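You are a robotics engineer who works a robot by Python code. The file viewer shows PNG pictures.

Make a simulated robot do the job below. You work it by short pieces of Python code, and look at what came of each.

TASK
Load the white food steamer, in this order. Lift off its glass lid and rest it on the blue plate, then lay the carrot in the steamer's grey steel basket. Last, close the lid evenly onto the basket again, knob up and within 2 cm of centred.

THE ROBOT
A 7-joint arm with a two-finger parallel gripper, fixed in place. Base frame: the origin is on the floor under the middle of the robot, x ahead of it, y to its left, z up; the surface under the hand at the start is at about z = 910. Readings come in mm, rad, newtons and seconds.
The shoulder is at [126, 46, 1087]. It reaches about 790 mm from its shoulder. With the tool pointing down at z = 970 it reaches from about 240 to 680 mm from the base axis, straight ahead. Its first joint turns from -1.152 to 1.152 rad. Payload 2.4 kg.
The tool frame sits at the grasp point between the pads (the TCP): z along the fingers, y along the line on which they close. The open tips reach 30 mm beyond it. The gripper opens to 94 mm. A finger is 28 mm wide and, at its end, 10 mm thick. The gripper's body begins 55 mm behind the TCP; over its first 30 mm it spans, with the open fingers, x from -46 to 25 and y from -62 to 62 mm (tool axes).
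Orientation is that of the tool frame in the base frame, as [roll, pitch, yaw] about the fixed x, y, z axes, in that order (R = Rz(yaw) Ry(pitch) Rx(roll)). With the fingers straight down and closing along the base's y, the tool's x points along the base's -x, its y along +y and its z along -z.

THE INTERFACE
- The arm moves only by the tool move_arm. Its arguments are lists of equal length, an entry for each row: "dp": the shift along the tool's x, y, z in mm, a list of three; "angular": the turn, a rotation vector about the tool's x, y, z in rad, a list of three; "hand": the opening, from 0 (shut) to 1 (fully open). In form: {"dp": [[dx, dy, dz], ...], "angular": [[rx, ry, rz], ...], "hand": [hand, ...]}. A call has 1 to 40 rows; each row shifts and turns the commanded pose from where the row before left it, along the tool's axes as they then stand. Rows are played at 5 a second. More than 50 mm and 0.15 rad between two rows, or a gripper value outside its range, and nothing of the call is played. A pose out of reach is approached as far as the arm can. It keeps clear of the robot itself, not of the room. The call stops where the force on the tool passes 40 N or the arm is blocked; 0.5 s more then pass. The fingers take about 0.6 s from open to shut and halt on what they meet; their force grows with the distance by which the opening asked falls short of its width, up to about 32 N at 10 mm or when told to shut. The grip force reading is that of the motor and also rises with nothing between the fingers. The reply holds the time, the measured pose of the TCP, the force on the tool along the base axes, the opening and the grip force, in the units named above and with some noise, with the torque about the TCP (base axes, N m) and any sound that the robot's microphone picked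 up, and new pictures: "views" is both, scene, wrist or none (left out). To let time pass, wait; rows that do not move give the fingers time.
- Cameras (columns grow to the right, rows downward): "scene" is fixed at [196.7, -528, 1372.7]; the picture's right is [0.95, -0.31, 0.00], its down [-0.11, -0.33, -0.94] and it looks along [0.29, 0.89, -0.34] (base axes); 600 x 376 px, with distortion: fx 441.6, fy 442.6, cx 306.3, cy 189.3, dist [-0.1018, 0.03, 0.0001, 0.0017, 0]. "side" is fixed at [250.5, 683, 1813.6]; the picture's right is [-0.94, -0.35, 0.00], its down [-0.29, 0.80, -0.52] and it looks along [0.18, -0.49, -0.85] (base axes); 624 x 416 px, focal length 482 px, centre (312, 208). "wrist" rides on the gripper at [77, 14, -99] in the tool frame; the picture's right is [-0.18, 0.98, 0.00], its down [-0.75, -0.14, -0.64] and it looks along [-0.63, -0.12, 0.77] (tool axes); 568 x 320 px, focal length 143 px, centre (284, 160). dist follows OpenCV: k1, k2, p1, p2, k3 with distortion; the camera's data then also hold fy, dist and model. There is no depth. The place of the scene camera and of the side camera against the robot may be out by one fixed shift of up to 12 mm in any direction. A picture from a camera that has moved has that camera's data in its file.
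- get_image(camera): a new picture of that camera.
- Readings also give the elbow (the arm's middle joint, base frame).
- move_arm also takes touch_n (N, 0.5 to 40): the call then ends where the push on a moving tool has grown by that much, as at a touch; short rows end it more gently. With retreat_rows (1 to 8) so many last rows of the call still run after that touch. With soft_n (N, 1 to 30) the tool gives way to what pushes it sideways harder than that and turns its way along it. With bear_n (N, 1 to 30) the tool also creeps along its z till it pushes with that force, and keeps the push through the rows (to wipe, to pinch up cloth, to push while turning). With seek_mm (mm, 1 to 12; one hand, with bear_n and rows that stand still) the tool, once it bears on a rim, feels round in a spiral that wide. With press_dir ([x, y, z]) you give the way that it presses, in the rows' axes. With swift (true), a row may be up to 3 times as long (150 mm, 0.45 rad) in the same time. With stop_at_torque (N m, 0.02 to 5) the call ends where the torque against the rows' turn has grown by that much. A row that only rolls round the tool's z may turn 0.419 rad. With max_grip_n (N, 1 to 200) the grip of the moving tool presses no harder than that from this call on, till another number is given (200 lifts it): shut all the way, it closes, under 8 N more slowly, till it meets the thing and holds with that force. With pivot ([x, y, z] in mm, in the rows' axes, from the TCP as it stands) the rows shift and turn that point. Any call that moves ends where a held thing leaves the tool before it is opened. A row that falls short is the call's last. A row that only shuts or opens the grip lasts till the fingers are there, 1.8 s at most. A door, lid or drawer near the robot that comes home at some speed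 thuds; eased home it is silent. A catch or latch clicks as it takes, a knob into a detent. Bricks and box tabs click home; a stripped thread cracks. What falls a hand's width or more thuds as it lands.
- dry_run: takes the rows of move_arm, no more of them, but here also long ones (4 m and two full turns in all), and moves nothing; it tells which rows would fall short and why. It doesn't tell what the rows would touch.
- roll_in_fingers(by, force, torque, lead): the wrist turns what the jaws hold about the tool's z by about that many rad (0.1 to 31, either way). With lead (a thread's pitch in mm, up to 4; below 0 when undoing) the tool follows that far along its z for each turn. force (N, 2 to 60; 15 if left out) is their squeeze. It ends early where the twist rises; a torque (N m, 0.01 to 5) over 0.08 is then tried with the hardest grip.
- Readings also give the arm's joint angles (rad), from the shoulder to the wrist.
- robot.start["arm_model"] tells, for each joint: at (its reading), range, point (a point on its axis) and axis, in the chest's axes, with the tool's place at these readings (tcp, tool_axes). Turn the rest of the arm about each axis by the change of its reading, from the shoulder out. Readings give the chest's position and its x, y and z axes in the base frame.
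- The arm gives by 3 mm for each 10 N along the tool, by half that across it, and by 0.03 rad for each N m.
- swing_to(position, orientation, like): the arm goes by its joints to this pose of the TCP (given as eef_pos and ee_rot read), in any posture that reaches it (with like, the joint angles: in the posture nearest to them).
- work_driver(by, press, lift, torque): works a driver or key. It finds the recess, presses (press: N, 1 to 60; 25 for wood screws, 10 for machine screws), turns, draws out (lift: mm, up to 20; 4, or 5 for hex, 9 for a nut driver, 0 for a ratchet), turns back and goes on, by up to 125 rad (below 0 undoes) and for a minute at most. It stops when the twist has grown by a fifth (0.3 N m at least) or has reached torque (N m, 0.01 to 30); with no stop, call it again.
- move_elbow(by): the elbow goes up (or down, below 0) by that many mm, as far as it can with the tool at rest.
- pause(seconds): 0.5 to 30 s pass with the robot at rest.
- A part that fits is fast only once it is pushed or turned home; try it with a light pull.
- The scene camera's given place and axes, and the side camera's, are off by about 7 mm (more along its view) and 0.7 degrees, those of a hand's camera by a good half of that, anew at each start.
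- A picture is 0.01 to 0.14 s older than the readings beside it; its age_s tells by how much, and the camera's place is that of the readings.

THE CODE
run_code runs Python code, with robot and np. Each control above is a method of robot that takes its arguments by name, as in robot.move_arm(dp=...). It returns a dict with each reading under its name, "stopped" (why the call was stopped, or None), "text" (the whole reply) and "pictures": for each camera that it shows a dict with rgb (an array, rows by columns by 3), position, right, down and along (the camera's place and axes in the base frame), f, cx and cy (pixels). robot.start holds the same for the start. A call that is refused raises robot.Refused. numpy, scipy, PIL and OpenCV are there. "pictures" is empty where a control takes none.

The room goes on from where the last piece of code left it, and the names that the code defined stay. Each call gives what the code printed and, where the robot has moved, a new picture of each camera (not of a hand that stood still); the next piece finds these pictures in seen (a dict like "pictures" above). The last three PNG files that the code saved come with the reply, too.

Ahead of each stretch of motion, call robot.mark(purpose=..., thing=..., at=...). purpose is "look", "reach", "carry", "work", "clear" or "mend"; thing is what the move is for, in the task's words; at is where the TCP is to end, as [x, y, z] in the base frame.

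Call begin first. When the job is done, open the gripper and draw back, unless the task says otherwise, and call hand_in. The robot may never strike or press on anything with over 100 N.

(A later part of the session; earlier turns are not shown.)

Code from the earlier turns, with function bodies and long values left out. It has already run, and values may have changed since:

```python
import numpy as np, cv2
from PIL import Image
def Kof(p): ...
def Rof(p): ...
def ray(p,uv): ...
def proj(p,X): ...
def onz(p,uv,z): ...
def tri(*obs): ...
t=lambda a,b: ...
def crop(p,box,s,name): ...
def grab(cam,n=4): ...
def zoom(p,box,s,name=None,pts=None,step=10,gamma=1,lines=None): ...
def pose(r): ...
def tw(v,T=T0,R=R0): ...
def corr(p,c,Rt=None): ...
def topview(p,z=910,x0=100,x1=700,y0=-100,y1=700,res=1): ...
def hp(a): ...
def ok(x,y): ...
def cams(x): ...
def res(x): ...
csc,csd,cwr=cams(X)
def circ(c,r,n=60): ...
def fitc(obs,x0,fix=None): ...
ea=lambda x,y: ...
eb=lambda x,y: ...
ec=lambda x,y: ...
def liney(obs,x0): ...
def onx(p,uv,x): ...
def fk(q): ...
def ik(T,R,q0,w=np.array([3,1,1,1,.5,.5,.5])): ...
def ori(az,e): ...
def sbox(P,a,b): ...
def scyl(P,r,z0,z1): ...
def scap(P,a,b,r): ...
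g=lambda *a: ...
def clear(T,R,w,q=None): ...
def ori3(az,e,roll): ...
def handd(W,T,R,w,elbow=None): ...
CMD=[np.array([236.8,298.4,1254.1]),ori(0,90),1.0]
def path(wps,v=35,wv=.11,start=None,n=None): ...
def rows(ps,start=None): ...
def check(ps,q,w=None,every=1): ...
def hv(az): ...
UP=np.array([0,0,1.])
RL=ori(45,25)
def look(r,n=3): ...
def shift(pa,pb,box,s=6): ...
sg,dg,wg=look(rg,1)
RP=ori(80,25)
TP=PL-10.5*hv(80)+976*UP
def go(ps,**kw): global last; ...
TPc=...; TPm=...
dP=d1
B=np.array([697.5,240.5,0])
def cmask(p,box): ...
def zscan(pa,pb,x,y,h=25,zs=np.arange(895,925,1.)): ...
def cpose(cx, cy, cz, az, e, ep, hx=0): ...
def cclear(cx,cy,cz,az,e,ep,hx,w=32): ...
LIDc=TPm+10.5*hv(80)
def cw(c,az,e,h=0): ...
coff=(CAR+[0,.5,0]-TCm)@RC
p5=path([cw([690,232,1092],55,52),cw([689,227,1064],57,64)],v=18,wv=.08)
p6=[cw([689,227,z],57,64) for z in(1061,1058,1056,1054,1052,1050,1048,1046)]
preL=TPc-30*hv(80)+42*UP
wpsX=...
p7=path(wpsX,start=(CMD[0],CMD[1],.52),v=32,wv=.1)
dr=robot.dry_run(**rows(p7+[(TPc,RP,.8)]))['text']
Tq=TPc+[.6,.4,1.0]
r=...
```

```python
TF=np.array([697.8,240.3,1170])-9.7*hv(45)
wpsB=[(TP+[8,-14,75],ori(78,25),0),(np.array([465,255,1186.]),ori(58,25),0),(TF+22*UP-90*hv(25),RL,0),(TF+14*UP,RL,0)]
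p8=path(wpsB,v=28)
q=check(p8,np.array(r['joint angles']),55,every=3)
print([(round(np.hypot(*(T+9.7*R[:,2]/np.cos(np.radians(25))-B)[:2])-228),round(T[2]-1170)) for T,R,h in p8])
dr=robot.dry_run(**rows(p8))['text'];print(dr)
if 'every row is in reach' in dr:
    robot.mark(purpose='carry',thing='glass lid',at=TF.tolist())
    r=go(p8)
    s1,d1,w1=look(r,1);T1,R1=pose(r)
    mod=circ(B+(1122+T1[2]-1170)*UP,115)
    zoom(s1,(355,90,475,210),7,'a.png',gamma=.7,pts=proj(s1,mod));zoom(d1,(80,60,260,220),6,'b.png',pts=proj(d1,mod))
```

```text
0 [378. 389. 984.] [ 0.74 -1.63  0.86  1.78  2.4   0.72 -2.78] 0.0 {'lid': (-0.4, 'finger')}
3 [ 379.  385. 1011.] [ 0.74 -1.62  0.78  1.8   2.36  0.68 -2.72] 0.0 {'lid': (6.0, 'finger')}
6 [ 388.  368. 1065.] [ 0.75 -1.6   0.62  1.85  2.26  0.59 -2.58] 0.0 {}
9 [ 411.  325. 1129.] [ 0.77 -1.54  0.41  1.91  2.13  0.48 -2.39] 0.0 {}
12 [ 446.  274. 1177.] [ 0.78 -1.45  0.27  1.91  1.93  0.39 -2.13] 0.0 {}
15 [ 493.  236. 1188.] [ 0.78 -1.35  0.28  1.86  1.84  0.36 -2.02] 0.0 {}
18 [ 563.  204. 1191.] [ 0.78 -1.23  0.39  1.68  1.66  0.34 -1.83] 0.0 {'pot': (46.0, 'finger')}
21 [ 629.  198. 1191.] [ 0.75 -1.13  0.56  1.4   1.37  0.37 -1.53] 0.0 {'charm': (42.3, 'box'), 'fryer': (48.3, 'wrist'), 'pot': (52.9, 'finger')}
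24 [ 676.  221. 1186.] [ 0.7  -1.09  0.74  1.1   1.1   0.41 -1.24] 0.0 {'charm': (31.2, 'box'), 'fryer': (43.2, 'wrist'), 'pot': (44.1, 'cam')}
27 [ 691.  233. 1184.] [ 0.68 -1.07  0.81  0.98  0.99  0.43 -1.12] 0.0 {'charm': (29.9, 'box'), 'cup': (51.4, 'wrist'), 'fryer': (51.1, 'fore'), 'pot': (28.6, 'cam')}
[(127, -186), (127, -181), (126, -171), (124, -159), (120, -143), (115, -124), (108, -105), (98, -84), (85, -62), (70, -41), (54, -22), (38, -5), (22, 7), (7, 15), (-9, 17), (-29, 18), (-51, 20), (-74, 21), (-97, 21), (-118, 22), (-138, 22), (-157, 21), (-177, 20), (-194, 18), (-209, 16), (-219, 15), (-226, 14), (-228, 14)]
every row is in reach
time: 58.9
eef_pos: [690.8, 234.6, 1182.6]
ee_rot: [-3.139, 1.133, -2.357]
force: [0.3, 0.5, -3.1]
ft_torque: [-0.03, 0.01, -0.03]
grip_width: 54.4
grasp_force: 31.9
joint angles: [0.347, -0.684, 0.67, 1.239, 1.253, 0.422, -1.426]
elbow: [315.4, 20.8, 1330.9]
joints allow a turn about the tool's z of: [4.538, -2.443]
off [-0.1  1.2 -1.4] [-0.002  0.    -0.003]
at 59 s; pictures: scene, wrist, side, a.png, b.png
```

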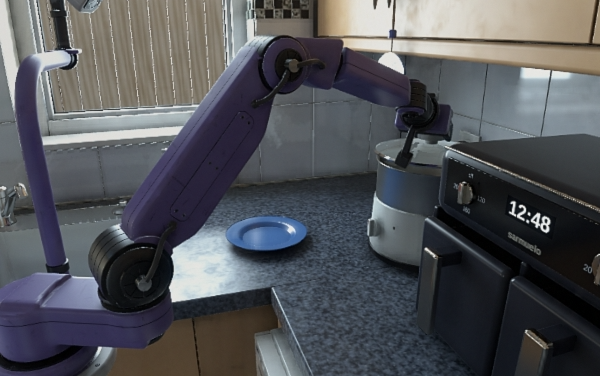

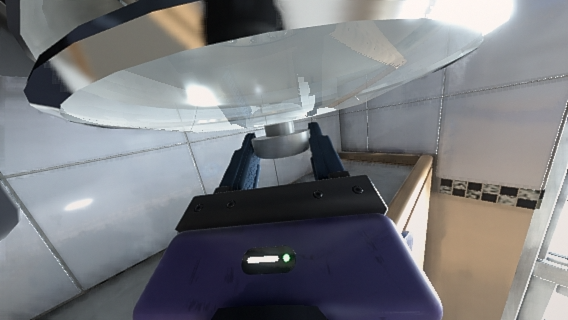

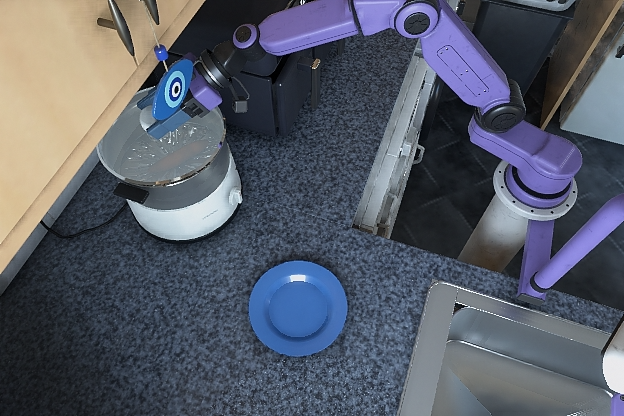

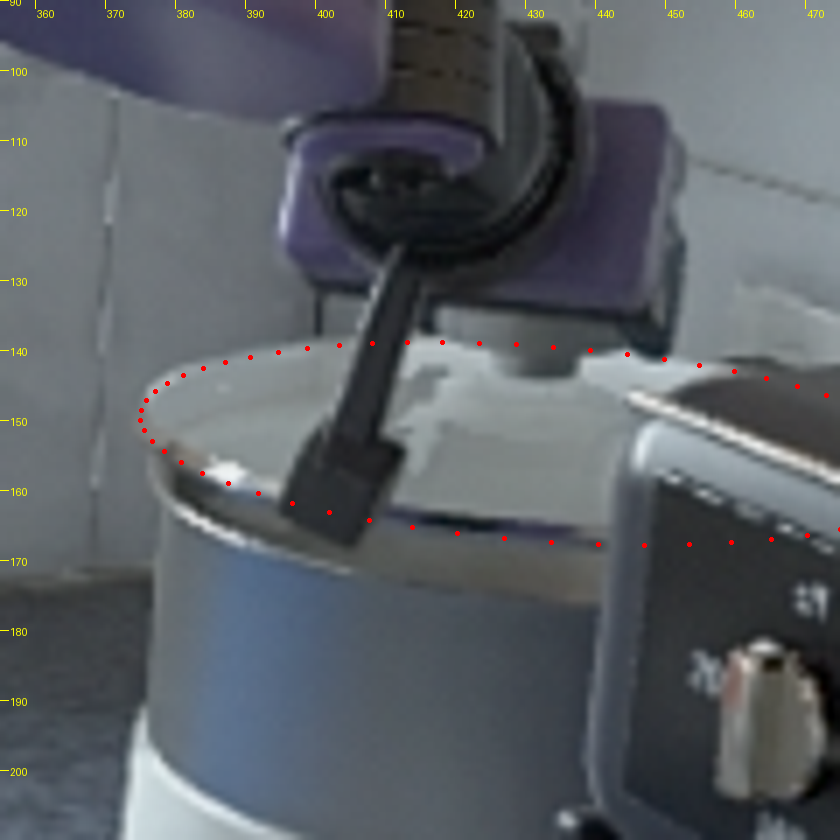

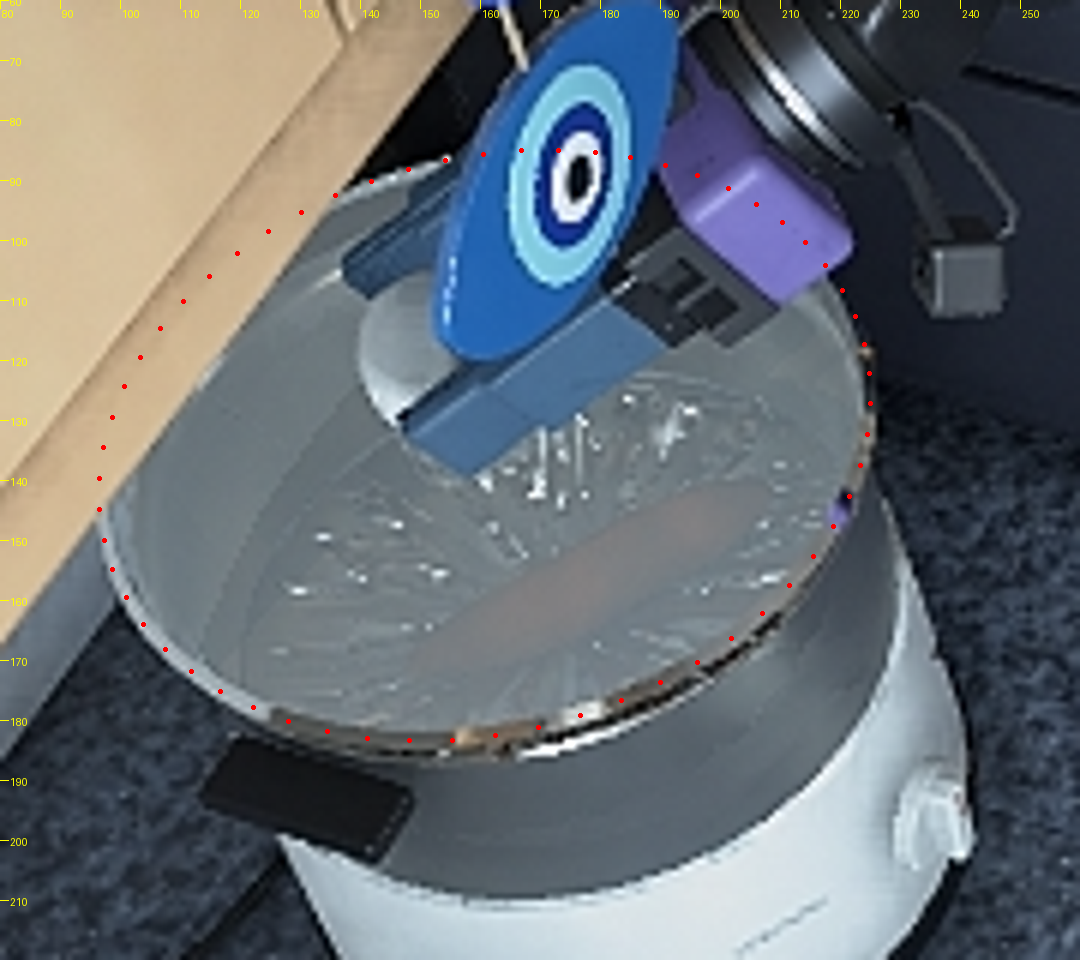

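```python
T=CMD[0]+[.2,-.9,0]
r=go([(T-z*UP,RL,0.) for z in(3,7,10,12,13.5,15,16.5,18,19.5)],touch_n=3)
print(robot.pause(seconds=.5)['mean force'])
```

```text
time: 61.1
eef_pos: [691.1, 233.0, 1169.4]
ee_rot: [-3.141, 1.134, -2.357]
force: [-1.0, 1.0, -3.6]
ft_torque: [-0.02, -0.02, -0.02]
grip_width: 54.4
grasp_force: 31.6
joint angles: [0.387, -0.73, 0.696, 1.246, 1.325, 0.408, -1.499]
elbow: [320.4, 19.0, 1325.0]
joints allow a turn about the tool's z of: [4.712, -2.443]
stopped in row 8: the force on the tool changed by as much as was asked; the commanded pose now lies on the row's line, as far along as the tool got
off [-0.   0.5  0. ] [-0.001  0.    -0.001]
[0.13, 0.38, -2.61]
at 62 s; pictures: scene, wrist, side
```

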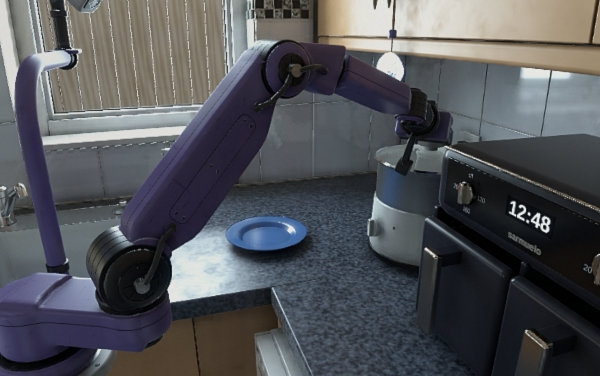

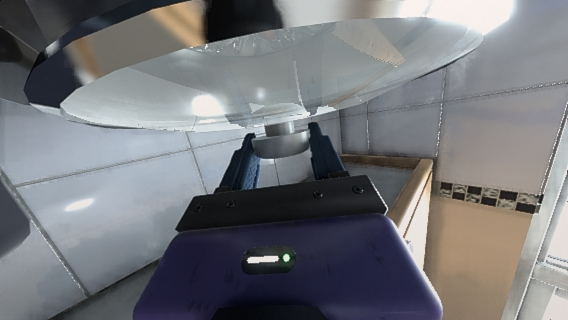

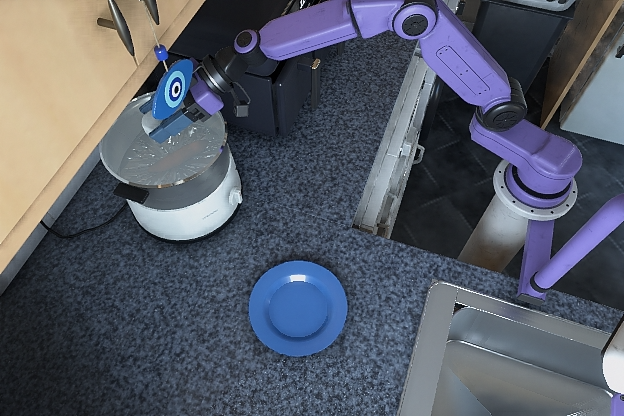

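```python
Tq=CMD[0]-1.3*UP
r=go([(Tq,RL,0.)]*3)
if r['mean force'][2]>-1.3:
    END=np.array([510,190,1215.])
    robot.mark(purpose='clear',thing='glass lid',at=END.tolist())
    r=go([(Tq,RL,.9)])
    p9=path([(Tq-55*hv(40)+18*UP,RL,1),(END,ori(38,32),1)],v=30)
    check(p9,np.array(r['joint angles']))
    r=go(p9)
    s1,d1,w1=look(r,3)
    print('knob shift',shift(csd,d1,(140,126,174,139)),shift(csc,s1,(416,131,446,150)))
    print('steamer',shift(csd,d1,(190,185,245,235)),'plate',shift(csd,d1,(245,258,350,360)),'charm',shift(csd,d1,(160,70,190,105)))
    box=(85,50,255,250)
    Image.fromarray(np.hstack([np.array(zoom(p,box,5)) for p in(csd,d1)])).save('a.png')
    box=(360,110,465,230)
    Image.fromarray(np.hstack([np.array(zoom(p,box,7,gamma=.7)) for p in(csc,s1)])).save('b.png')
    zoom(w1,(200,40,380,160),7,'c.png')
```

```text
time: 62.2
eef_pos: [689.9, 232.2, 1169.3]
ee_rot: [3.141, 1.136, -2.36]
force: [-0.2, -0.3, 1.5]
mean force: [0.06, 0.2, -0.19]
ft_torque: [-0.04, 0.06, -0.05]
grip_width: 54.4
grasp_force: 31.9
joint angles: [0.393, -0.737, 0.696, 1.248, 1.333, 0.407, -1.508]
elbow: [320.4, 19.0, 1325.0]
joints allow a turn about the tool's z of: [4.712, -2.443]
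off [-1.2 -0.3  1.2] [ 0.001 -0.001 -0.003]
time: 63.0
eef_pos: [690.4, 233.7, 1169.0]
ee_rot: [3.141, 1.135, -2.358]
force: [0.1, -0.8, -0.4]
mean force: [0.71, 0.13, 0.85]
ft_torque: [-0.01, 0.03, -0.03]
grip_width: 84.7
grasp_force: 0.0
joint angles: [0.394, -0.74, 0.698, 1.25, 1.339, 0.405, -1.513]
elbow: [319.9, 17.3, 1323.7]
joints allow a turn about the tool's z of: [4.712, -2.443]
off [-0.7  1.2  0.9] [ 0.001 -0.    -0.001]
0 [ 689.  230. 1169.] [ 0.4  -0.74  0.69  1.26  1.35  0.41 -1.53] 0.0 {'charm': (40.8, 'box'), 'fryer': (40.5, 'wrist'), 'pot': (21.8, 'cam')}
1 [ 682.  220. 1173.] [ 0.4  -0.73  0.65  1.32  1.38  0.42 -1.57] 0.0 {'charm': (42.3, 'box'), 'fryer': (34.1, 'wrist'), 'pot': (33.4, 'cam')}
2 [ 669.  207. 1179.] [ 0.41 -0.72  0.59  1.4   1.43  0.43 -1.63] 0.0 {'charm': (44.5, 'box'), 'fryer': (28.5, 'wrist'), 'pot': (52.1, 'finger')}
3 [ 655.  199. 1184.] [ 0.42 -0.72  0.53  1.48  1.47  0.44 -1.68] 0.0 {'charm': (43.9, 'box'), 'fryer': (31.0, 'wrist'), 'pot': (53.1, 'finger')}
4 [ 638.  196. 1189.] [ 0.43 -0.73  0.47  1.55  1.51  0.43 -1.71] 0.0 {'charm': (42.6, 'box'), 'fryer': (41.1, 'wrist'), 'pot': (48.7, 'finger')}
5 [ 621.  194. 1194.] [ 0.43 -0.75  0.41  1.63  1.52  0.41 -1.72] 0.0 {'charm': (46.3, 'box'), 'fryer': (54.3, 'ring'), 'pot': (48.8, 'finger')}
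6 [ 601.  193. 1199.] [ 0.43 -0.78  0.34  1.71  1.51  0.37 -1.7 ] 0.0 {'charm': (56.0, 'box'), 'fryer': (55.7, 'body'), 'pot': (53.2, 'finger')}
7 [ 580.  191. 1203.] [ 0.43 -0.81  0.26  1.78  1.47  0.33 -1.64] 0.0 {'fryer': (58.9, 'body'), 'pot': (57.3, 'finger')}
8 [ 557.  191. 1208.] [ 0.43 -0.84  0.19  1.85  1.37  0.27 -1.51] 0.0 {}
9 [ 532.  190. 1212.] [ 0.42 -0.88  0.1   1.92  1.16  0.22 -1.27] 0.0 {}
10 [ 516.  190. 1214.] [ 0.41 -0.9   0.05  1.96  0.93  0.19 -1.02] 0.0 {}
11 [ 510.  190. 1215.] [ 0.4  -0.9   0.03  1.98  0.84  0.19 -0.91] 0.0 {}
time: 65.8
eef_pos: [508.7, 190.0, 1215.3]
ee_rot: [-3.138, 1.014, -2.476]
force: [-0.2, -0.2, 0.0]
ft_torque: [0.0, 0.02, 0.0]
grip_width: 91.6
grasp_force: 0.1
joint angles: [0.307, -0.782, -0.003, 2.016, 0.909, 0.199, -1.0]
elbow: [147.5, -28.3, 1409.5]
joints allow a turn about the tool's z of: [4.538, -2.618]
off [-1.3  0.   0.3] [-0.    -0.003 -0.001]
knob shift (array([0.375, 0.25 ]), 0.9146111011505127) (array([-0.875,  0.   ]), 0.9845353364944458)
steamer (array([0., 0.]), 0.9998288750648499) plate (array([0., 0.]), 0.9991063475608826) charm (array([0., 0.]), 0.9993793964385986)
at 66 s; pictures: scene, wrist, side, a.png, b.png, c.png
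```

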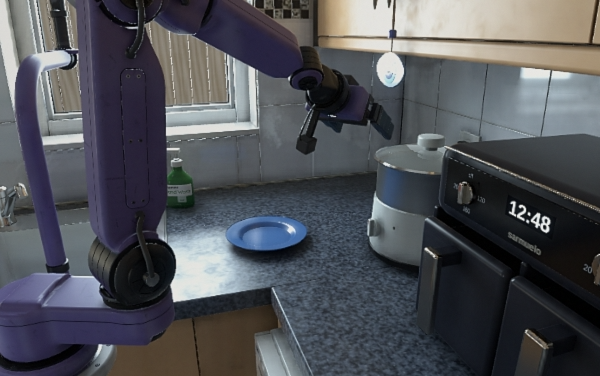

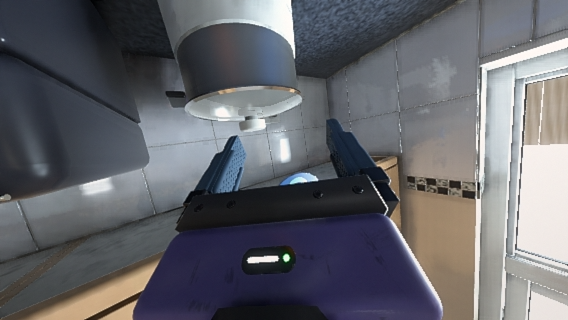

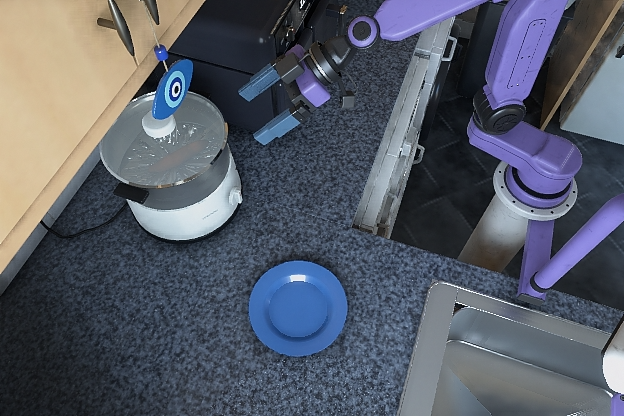

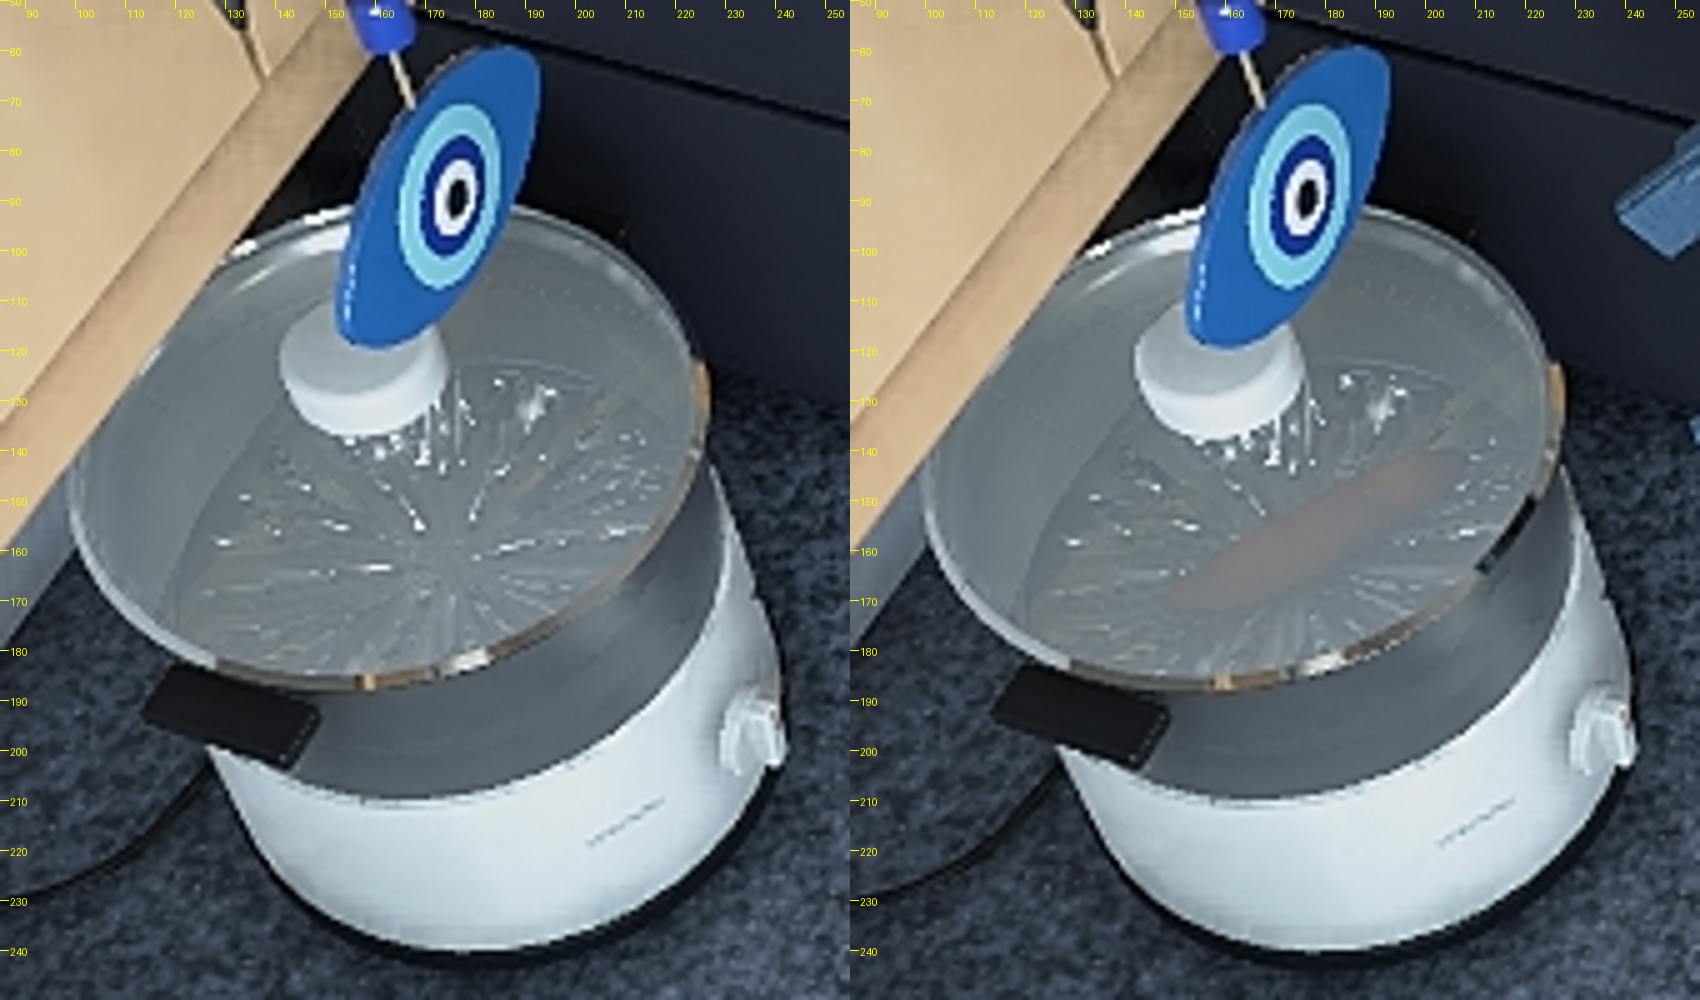

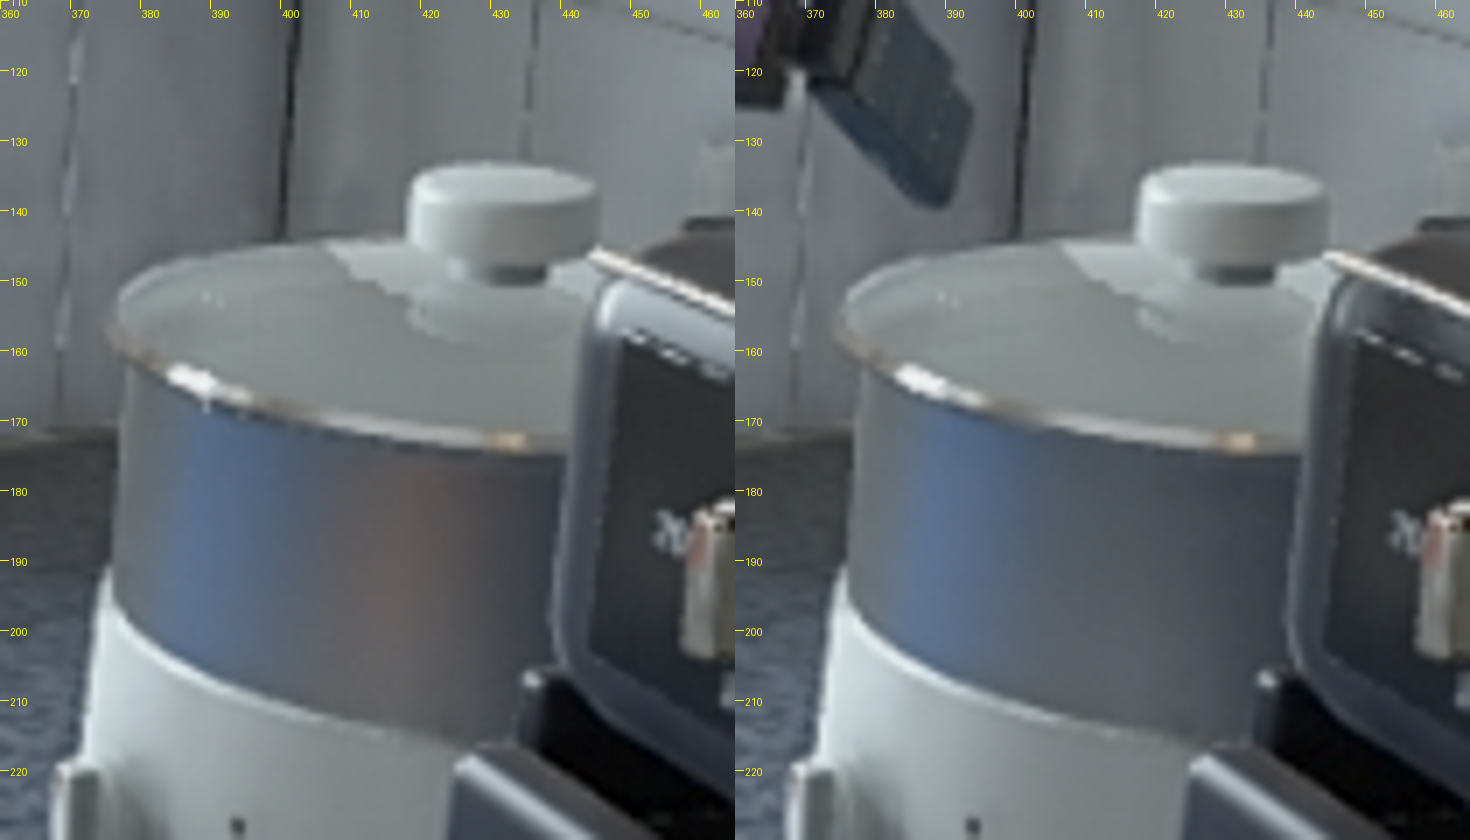

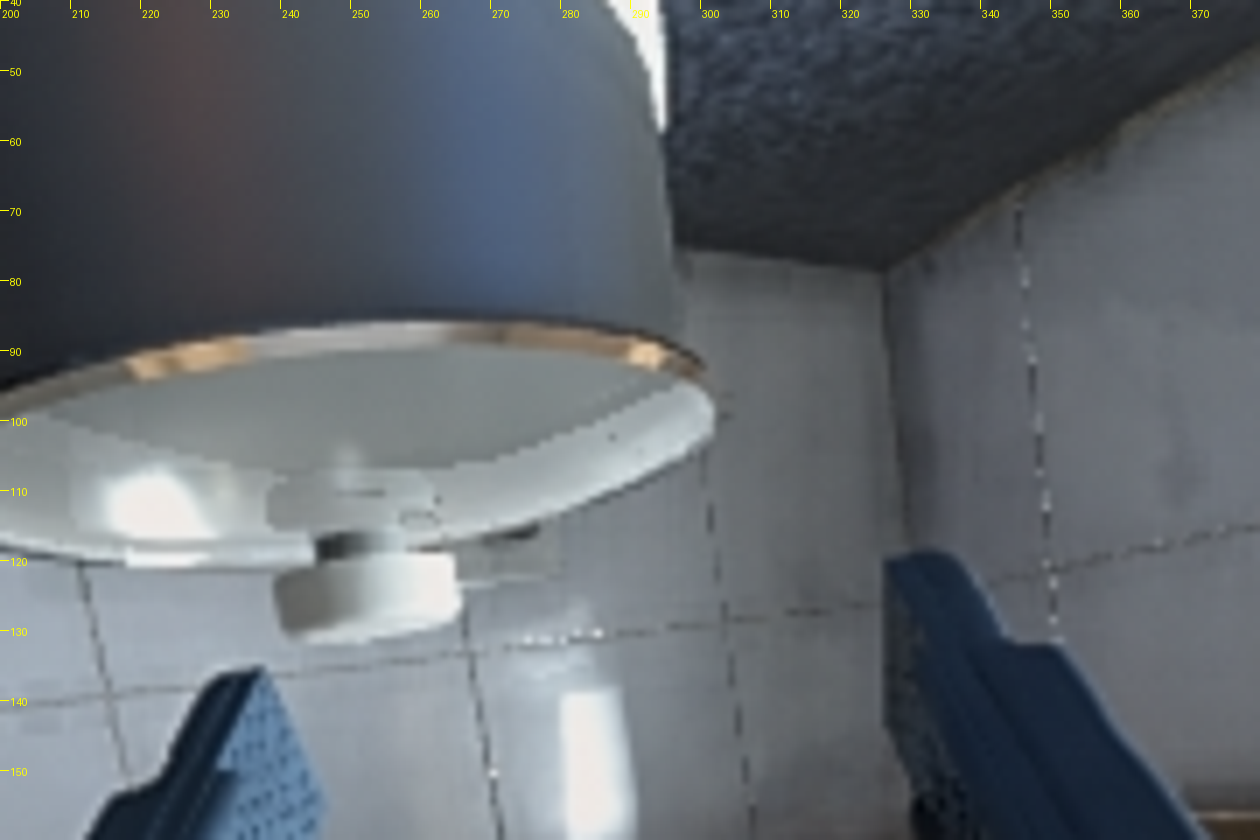

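Request:
hand_in()

```text
Handed in.
```

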